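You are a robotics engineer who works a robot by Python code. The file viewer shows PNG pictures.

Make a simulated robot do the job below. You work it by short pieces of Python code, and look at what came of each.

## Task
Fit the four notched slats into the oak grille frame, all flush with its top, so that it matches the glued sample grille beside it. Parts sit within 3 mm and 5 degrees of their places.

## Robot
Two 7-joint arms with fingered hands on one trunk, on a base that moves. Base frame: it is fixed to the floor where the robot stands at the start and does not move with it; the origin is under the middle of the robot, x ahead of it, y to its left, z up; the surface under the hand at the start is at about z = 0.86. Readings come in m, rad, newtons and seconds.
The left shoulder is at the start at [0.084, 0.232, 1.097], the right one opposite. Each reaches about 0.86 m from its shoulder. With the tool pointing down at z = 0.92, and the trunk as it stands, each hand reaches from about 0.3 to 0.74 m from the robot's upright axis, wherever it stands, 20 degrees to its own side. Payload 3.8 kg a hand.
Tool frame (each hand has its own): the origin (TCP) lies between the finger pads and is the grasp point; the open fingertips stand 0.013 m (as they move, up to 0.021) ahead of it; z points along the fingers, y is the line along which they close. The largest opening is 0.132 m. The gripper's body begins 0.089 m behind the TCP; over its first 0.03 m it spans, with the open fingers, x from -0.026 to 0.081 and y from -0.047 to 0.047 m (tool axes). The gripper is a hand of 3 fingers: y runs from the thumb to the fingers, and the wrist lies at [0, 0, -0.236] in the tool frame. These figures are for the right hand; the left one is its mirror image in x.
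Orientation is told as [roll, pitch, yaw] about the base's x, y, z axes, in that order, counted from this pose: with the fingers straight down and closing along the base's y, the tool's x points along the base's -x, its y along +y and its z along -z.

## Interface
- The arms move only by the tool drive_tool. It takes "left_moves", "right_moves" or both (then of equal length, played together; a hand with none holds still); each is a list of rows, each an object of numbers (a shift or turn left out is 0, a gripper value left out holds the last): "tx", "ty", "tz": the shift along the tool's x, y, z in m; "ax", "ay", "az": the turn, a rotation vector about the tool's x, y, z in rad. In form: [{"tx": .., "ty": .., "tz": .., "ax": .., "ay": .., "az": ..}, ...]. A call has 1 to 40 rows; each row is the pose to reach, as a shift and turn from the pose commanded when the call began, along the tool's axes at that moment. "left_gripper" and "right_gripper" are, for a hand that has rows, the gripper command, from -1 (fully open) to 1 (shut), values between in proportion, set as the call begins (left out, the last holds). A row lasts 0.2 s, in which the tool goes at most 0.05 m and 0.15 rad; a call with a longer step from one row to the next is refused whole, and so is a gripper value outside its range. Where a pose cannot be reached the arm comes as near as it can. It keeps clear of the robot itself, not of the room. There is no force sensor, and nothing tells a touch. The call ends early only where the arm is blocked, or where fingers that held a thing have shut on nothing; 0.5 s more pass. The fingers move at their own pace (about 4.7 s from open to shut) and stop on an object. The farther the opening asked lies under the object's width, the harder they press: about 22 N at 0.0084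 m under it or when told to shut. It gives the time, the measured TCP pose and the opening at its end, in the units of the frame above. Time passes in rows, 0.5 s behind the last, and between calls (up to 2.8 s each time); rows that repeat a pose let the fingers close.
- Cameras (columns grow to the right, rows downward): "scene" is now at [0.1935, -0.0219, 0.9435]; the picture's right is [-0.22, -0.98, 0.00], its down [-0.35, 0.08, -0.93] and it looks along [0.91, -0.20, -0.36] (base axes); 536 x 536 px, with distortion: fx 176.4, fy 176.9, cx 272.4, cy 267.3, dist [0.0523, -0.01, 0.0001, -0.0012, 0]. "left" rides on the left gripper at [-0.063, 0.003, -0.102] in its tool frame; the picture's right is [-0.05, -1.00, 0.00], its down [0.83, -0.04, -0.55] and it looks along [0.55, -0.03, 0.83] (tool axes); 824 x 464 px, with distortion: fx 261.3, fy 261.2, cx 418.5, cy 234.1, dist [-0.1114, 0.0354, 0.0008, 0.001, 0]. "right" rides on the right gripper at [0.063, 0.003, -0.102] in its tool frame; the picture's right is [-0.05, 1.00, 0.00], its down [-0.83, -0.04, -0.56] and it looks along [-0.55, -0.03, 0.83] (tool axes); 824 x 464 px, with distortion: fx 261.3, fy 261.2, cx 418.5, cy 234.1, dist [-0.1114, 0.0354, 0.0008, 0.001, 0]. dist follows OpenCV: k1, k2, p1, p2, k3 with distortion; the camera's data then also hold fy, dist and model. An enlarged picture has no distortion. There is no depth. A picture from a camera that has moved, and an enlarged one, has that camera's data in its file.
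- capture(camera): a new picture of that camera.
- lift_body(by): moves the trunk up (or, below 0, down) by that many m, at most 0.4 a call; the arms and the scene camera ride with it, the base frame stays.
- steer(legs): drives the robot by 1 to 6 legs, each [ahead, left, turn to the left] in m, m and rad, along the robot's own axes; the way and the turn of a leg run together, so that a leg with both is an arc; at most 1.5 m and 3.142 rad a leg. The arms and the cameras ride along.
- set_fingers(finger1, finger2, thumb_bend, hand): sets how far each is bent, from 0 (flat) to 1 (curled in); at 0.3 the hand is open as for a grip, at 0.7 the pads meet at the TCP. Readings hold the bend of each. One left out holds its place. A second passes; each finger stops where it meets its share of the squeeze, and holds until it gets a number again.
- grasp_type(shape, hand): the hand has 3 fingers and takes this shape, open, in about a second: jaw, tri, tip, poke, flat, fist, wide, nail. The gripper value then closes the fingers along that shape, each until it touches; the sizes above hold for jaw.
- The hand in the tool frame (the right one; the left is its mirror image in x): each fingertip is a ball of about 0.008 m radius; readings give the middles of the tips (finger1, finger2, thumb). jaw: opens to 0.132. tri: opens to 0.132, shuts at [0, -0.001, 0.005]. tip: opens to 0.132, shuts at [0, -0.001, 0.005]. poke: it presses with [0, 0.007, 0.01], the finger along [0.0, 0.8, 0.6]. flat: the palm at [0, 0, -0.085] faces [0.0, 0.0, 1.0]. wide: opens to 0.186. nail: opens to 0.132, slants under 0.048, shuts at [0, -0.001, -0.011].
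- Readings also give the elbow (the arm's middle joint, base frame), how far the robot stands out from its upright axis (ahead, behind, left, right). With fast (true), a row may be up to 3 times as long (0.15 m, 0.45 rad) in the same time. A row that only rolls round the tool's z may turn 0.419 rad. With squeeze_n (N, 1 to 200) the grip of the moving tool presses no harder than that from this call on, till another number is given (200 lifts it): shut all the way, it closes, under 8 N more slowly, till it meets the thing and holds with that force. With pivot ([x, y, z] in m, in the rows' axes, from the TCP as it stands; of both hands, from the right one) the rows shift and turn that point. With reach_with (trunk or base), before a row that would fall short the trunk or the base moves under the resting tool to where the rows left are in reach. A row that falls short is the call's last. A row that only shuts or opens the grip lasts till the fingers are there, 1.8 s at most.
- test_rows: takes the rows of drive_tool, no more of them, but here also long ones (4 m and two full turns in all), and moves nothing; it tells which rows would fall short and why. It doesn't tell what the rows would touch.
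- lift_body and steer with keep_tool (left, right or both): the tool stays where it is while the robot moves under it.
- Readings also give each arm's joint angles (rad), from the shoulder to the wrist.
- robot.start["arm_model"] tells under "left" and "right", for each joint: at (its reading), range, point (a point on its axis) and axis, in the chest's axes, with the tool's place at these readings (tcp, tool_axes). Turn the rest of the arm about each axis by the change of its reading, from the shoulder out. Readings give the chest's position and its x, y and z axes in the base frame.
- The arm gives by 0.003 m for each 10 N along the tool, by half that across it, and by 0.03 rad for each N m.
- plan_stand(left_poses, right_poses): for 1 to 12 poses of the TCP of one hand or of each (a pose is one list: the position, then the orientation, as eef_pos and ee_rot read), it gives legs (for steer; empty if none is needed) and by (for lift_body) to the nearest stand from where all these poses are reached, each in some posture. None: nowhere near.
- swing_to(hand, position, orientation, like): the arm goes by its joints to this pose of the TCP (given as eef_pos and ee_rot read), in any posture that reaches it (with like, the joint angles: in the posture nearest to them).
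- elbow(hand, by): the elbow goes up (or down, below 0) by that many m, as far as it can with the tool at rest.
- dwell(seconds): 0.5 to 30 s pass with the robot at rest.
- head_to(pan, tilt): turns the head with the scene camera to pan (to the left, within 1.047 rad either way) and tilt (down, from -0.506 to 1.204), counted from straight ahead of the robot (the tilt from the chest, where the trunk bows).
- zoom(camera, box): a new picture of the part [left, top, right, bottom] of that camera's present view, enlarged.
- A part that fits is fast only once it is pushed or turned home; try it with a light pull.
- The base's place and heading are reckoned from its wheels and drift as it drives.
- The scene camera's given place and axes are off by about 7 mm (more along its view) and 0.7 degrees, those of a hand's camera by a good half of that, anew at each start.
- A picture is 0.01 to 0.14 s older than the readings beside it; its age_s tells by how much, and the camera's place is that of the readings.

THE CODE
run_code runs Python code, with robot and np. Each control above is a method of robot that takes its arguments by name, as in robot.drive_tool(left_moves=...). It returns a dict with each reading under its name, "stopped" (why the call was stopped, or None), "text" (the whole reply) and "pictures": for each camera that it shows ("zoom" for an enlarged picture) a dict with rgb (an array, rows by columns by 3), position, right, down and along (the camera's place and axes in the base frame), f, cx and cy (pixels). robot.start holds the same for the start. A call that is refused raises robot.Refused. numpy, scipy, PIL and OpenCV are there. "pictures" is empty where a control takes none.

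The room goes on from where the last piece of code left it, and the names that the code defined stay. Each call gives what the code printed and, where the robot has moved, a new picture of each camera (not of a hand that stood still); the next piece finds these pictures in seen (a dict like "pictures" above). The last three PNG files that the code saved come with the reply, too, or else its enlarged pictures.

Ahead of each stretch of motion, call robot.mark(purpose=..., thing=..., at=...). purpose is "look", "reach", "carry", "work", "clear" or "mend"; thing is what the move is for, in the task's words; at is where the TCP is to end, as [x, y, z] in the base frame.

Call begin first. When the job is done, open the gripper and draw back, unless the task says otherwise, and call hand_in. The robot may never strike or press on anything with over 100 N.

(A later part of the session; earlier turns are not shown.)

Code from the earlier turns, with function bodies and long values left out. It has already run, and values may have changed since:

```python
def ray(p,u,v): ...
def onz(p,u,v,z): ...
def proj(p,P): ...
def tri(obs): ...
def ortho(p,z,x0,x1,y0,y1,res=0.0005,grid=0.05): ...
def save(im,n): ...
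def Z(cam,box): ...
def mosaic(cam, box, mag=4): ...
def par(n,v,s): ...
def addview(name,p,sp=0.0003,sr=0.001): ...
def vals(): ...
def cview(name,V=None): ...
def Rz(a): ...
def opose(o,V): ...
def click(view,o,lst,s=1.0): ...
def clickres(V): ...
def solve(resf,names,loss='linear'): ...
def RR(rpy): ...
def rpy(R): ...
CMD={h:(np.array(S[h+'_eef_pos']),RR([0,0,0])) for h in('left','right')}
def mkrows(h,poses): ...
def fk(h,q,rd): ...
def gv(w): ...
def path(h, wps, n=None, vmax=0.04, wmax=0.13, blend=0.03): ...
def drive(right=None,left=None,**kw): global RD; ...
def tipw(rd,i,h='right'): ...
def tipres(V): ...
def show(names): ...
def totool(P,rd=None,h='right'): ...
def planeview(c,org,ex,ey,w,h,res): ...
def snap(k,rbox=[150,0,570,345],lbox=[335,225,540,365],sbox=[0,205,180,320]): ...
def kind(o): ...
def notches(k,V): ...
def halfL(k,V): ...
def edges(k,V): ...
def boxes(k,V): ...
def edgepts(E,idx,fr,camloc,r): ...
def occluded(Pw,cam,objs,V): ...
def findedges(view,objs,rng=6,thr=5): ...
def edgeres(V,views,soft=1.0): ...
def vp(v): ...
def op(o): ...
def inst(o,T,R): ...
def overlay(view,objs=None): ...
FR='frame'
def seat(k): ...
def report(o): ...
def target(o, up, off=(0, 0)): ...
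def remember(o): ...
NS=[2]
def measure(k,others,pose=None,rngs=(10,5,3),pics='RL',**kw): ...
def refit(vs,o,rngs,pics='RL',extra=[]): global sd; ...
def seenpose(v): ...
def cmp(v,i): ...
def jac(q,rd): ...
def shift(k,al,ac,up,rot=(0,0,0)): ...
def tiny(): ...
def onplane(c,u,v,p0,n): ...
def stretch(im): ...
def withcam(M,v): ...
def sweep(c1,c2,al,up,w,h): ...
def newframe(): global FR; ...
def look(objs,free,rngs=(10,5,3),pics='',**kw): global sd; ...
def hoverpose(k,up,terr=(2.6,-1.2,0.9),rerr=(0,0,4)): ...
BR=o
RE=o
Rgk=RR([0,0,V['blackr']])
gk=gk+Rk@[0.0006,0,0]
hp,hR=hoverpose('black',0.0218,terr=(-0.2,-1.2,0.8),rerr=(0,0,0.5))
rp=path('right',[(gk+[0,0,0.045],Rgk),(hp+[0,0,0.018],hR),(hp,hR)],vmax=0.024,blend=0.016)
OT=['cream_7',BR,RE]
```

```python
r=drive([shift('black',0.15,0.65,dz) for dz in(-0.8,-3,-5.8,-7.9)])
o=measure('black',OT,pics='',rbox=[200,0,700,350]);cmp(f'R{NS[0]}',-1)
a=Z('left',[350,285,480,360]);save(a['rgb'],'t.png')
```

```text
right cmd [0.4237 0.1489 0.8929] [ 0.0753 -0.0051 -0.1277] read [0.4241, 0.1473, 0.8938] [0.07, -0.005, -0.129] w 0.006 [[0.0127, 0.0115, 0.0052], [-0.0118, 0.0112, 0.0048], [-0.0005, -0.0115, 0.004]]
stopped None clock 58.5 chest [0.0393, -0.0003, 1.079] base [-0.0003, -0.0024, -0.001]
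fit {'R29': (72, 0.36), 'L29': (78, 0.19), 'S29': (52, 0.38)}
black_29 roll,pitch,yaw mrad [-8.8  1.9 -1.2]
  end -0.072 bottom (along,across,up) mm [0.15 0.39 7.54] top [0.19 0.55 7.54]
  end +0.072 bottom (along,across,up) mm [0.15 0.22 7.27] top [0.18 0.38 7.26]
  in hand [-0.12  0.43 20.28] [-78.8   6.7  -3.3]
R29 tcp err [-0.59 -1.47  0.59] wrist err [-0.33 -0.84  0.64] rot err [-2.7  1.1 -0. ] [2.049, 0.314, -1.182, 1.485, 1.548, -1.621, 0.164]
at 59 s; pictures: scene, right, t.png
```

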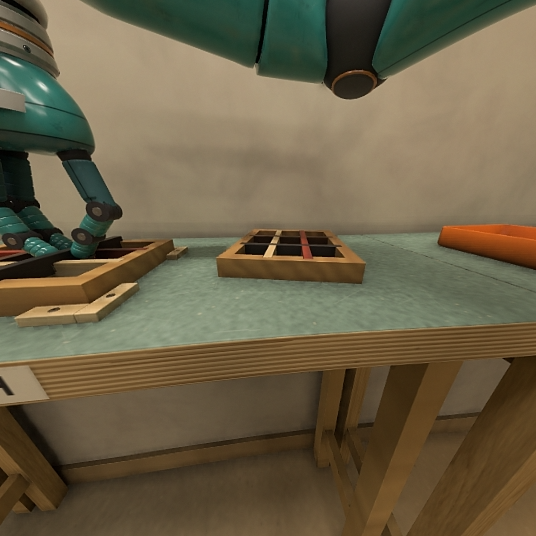

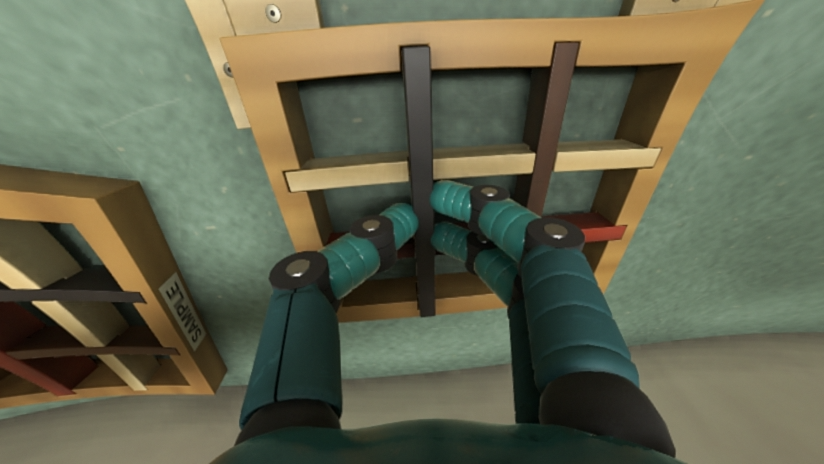

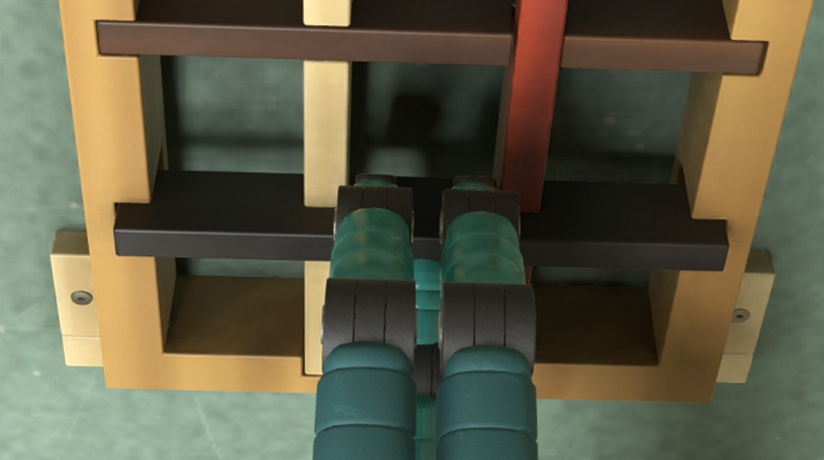

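```python
robot.mark(purpose='work',thing='black slat',at=shift('black',0,0,-8)[0].tolist())
r=drive(path('right',[shift('black',0,0,-3.5)],n=2))
o=measure('black',OT,pics='',rbox=[200,0,700,350]);cmp(f'R{NS[0]}',-1);tiny()
```

```text
right cmd [0.4237 0.1489 0.8894] [ 0.0753 -0.0051 -0.1277] read [0.4244, 0.1474, 0.8907] [0.073, -0.005, -0.128] w 0.0059 [[0.0127, 0.0115, 0.0052], [-0.0118, 0.0112, 0.0048], [-0.0005, -0.0115, 0.004]]
stopped None clock 59.2 chest [0.0392, -0.0003, 1.079] base [-0.0003, -0.0024, -0.001]
fit {'R30': (71, 0.54), 'L30': (74, 0.22), 'S30': (49, 0.44)}
black_30 roll,pitch,yaw mrad [-4.9  2.6 -1.5]
  end -0.072 bottom (along,across,up) mm [0.18 0.48 4.93] top [0.22 0.57 4.93]
  end +0.072 bottom (along,across,up) mm [0.18 0.26 4.55] top [0.22 0.35 4.55]
  in hand [ 0.14  0.33 19.84] [-77.9   7.3  -4.7]
R30 tcp err [-0.53 -1.41  1.52] wrist err [ 0.06 -0.66  1.59] rot err [-3.2  2.5  0.5] [2.044, 0.312, -1.185, 1.485, 1.545, -1.618, 0.164]
at 59 s; pictures: scene, t.png
```

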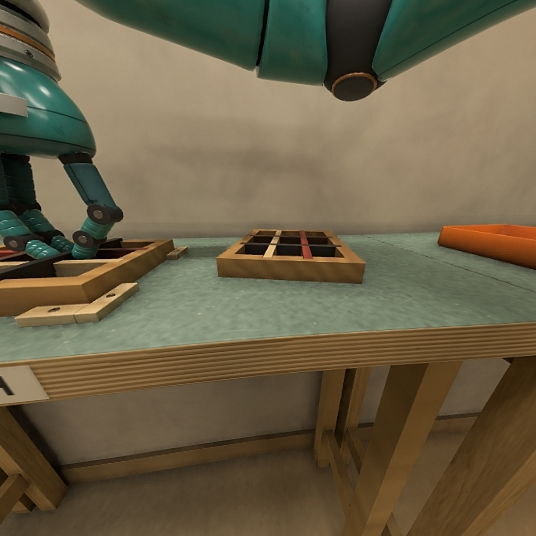

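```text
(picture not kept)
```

```python
robot.mark(purpose='clear',thing='black slat',at=shift('black',0,0,16)[0].tolist())
r=drive([CMD['right']],right_gripper=gv(0.017))
r=drive(path('right',[shift('black',0,0,16)],n=4))
Rs,Ts=seat('black');inst('black_31',Ts+[0,0,0.001],Rs)
vs=look(['cream_7',BR,RE,'black_31'],['cream_7',BR,RE,'black_31'],rngs=(12,8,5,3),rbox=[200,0,720,360],pics='LS')
for x in('cream_7',BR,RE,'black_31'): report(x)
```

```text
right cmd [0.4237 0.1489 0.8894] [ 0.0753 -0.0051 -0.1277] read [0.4244, 0.1472, 0.8905] [0.071, -0.005, -0.129] w 0.0169 [[0.0119, 0.0164, 0.0047], [-0.0124, 0.0153, 0.0055], [0.0001, -0.0174, 0.0038]]
stopped None clock 60.4 chest [0.0392, -0.0003, 1.079] base [-0.0003, -0.0024, -0.001]
right cmd [0.4237 0.1489 0.9054] [ 0.0753 -0.0051 -0.1277] read [0.4246, 0.148, 0.9058] [0.071, -0.005, -0.129] w 0.017 [[0.0119, 0.0164, 0.0047], [-0.0125, 0.0168, 0.0057], [-0.0003, -0.0184, 0.0042]]
stopped None clock 61.5 chest [0.0393, -0.0003, 1.079] base [-0.0003, -0.0024, -0.001]
fit {'R31': ({'frame_31': 308, 'cream_7': 137, 'brown_14': 53, 'red_23': 58, 'black_31': 76}, 0.28), 'L31': ({'frame_31': 357, 'cream_7': 86, 'brown_14': 103, 'red_23': 70, 'black_31': 70}, 0.2), 'S31': ({'frame_31': 181, 'cream_7': 58, 'brown_14': 32, 'red_23': 84, 'black_31': 68}, 0.35)}
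frame_31x 428.19±0.49; frame_31y 178.77±0.51; frame_31r -130.21±1.40
cream_7 roll,pitch,yaw mrad [-8.5  0.  -0.1]
  end -0.092 bottom (along,across,up) mm [0.47 0.28 0.07] top [0.47 0.43 0.07]
  end +0.092 bottom (along,across,up) mm [0.47 0.26 0.07] top [0.47 0.41 0.07]
brown_14 roll,pitch,yaw mrad [-9.9 -0.5 -0.3]
  end -0.072 bottom (along,across,up) mm [-0.56  0.04  0.08] top [-0.57  0.22  0.08]
  end +0.072 bottom (along,across,up) mm [-0.56 -0.    0.16] top [-0.57  0.18  0.16]
red_23 roll,pitch,yaw mrad [-0.5  0.3  1.4]
  end -0.092 bottom (along,across,up) mm [ 0.61 -0.6   0.09] top [ 0.61 -0.59  0.09]
  end +0.092 bottom (along,across,up) mm [ 0.61 -0.35  0.03] top [ 0.61 -0.34  0.03]
black_31 roll,pitch,yaw mrad [-6.5 -0.3 -1.3]
  end -0.072 bottom (along,across,up) mm [-0.65  0.26  0.08] top [-0.65  0.37  0.08]
  end +0.072 bottom (along,across,up) mm [-0.65  0.07  0.12] top [-0.65  0.19  0.12]
at 62 s; pictures: scene, right, oL31.png, oS31.png
```

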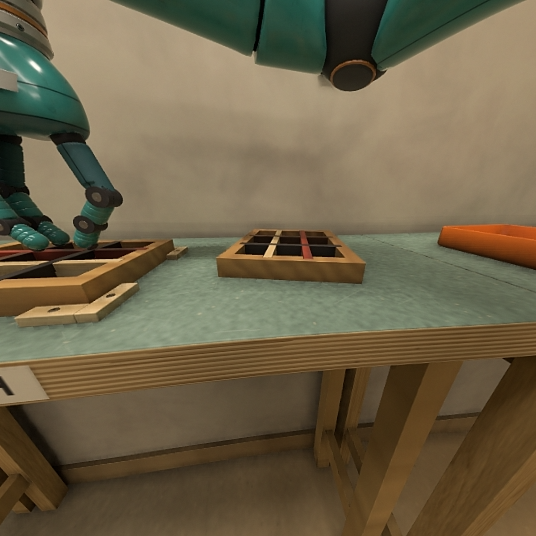

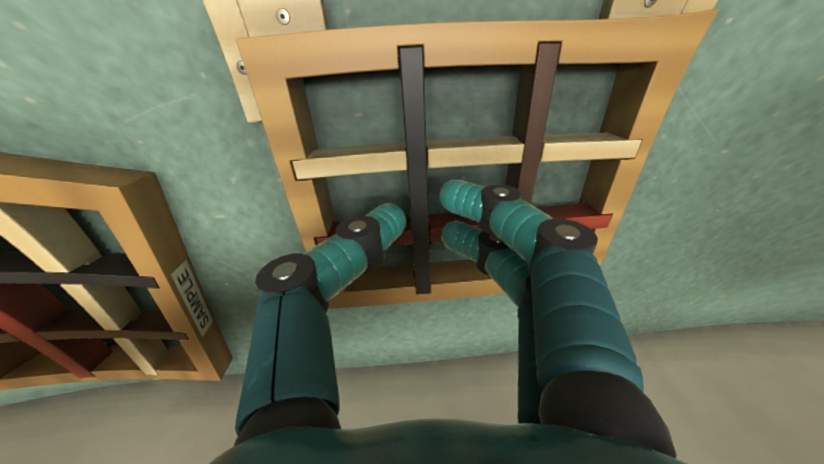

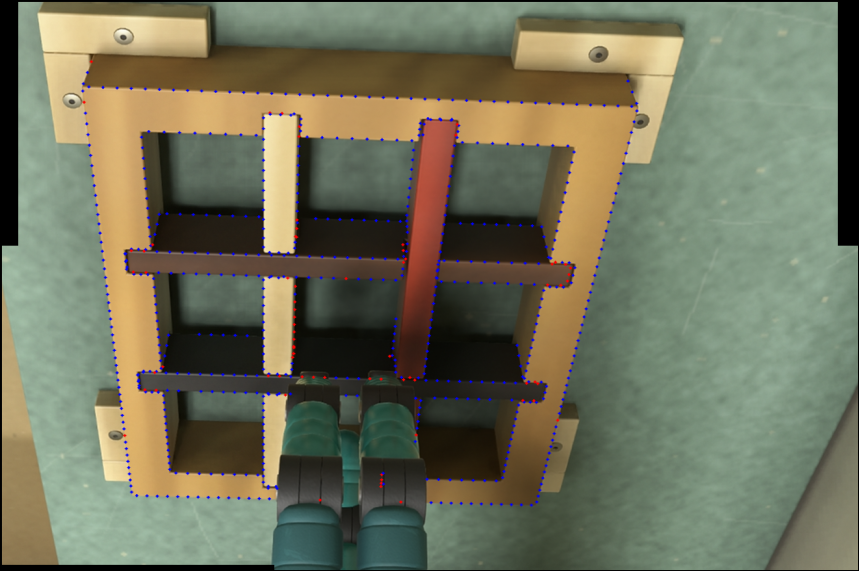

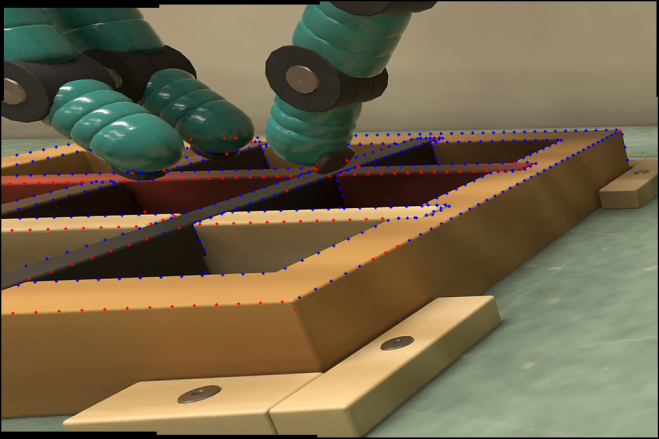

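```python
p0,R0_=CMD['right'];end=np.array([0.385,-0.06,1.01])
rp=path('right',[(p0+[0,0,0.06],R0_),(end,RR([0,0,-0.1]))],n=17,blend=0.03)
robot.mark(purpose='clear',thing='grille frame',at=end.tolist())
r=drive(rp,right_gripper=-1)
vs=look(['cream_7',BR,RE,'black_31','sample'],['cream_7',BR,RE,'black_31'],rngs=(12,8,5,3),rbox=[270,30,824,300],lbox=[330,220,545,440],sbox=[0,215,370,320],pics='')
for x in('cream_7',BR,RE,'black_31'): report(x)
c=cview(vs[1]);V=vals();ims=[]
for x in(FR,'sample'):
    R_,T_=opose(x,V);ims.append(planeview(c,T_+[0,0,0.024],-R_[:,1],-R_[:,0],550,450,0.0004))
save(np.hstack(ims),'t.png')
a=Z('scene',[0,215,190,325]);save(a['rgb'],'a.png')
```

```text
right cmd [ 0.385 -0.06   1.01 ] [ 0.   0.  -0.1] read [0.3859, -0.0619, 1.0096] [0.002, -0.001, -0.102] w 0.1321 [[0.0113, 0.0736, 0.0052], [-0.0121, 0.074, 0.0047], [0.0, -0.0749, 0.0042]]
stopped None clock 65.2 chest [0.0403, -0.0006, 1.0787] base [-0.0003, -0.0024, -0.001]
fit {'R32': ({'frame_32': 303, 'cream_7': 128, 'brown_14': 96, 'red_23': 118, 'black_31': 83, 'sample': 306}, 0.16), 'L32': ({'frame_32': 394, 'cream_7': 100, 'brown_14': 101, 'red_23': 92, 'black_31': 100, 'sample': 309}, 0.18), 'S32': ({'frame_32': 229, 'cream_7': 57, 'brown_14': 42, 'red_23': 84, 'black_31': 72, 'sample': 304}, 0.3)}
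frame_32x 428.38±0.11; frame_32y 178.58±0.06; frame_32r -130.57±0.43
cream_7 roll,pitch,yaw mrad [23.2 -0.2 -0.2]
  end -0.092 bottom (along,across,up) mm [0.44 0.78 0.15] top [0.44 0.36 0.15]
  end +0.092 bottom (along,across,up) mm [0.44 0.73 0.19] top [0.44 0.32 0.19]
brown_14 roll,pitch,yaw mrad [-2.5  0.5 -0.6]
  end -0.072 bottom (along,across,up) mm [0.62 0.12 0.14] top [0.63 0.17 0.14]
  end +0.072 bottom (along,across,up) mm [0.62 0.04 0.06] top [0.63 0.09 0.06]
red_23 roll,pitch,yaw mrad [-5.7 -0.3 -0. ]
  end -0.092 bottom (along,across,up) mm [ 0.58 -0.45  0.01] top [ 0.57 -0.35  0.01]
  end +0.092 bottom (along,across,up) mm [ 0.58 -0.45  0.05] top [ 0.57 -0.35  0.05]
black_31 roll,pitch,yaw mrad [-11.3   0.6   0. ]
  end -0.072 bottom (along,across,up) mm [-0.1   0.1   0.14] top [-0.09  0.31  0.14]
  end +0.072 bottom (along,across,up) mm [-0.1   0.1   0.05] top [-0.09  0.31  0.05]
at 65 s; pictures: scene, right, t.png, a.png
```

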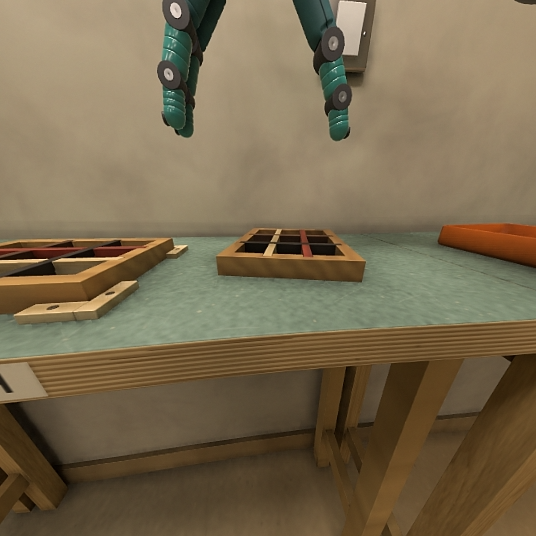

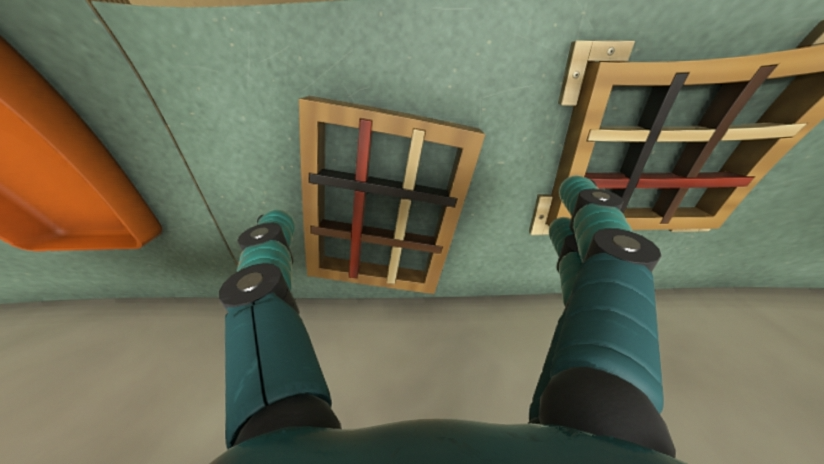

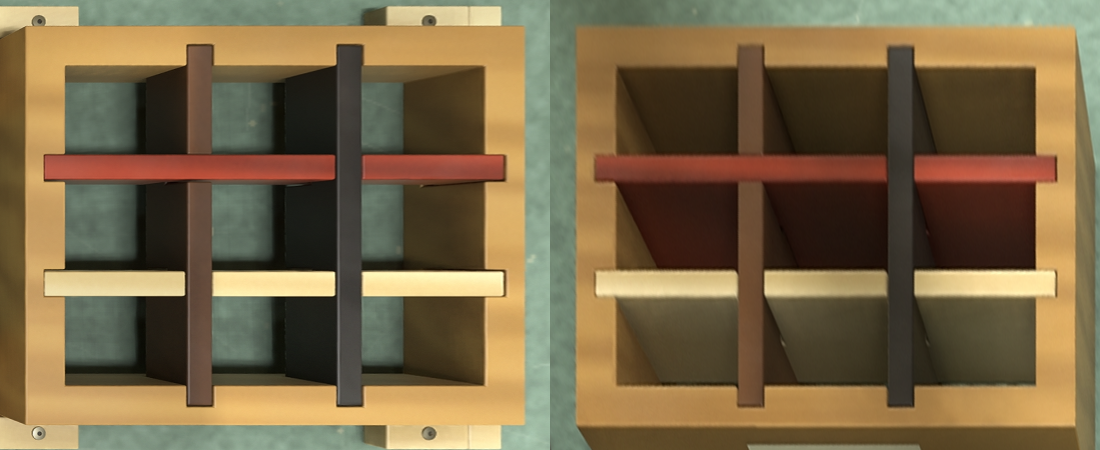

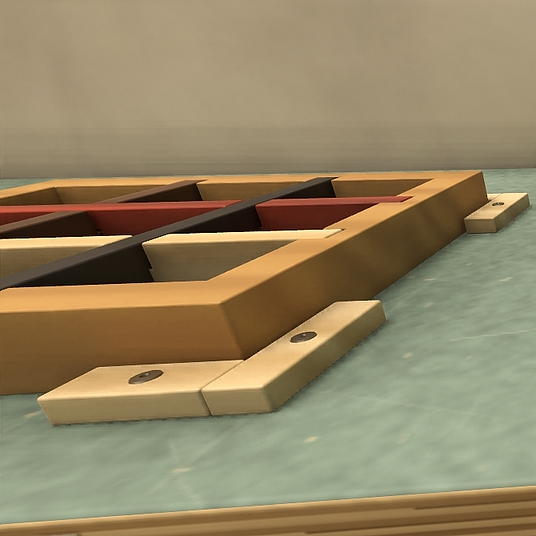

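Request:
hand_in()

```text
Handed in.
```

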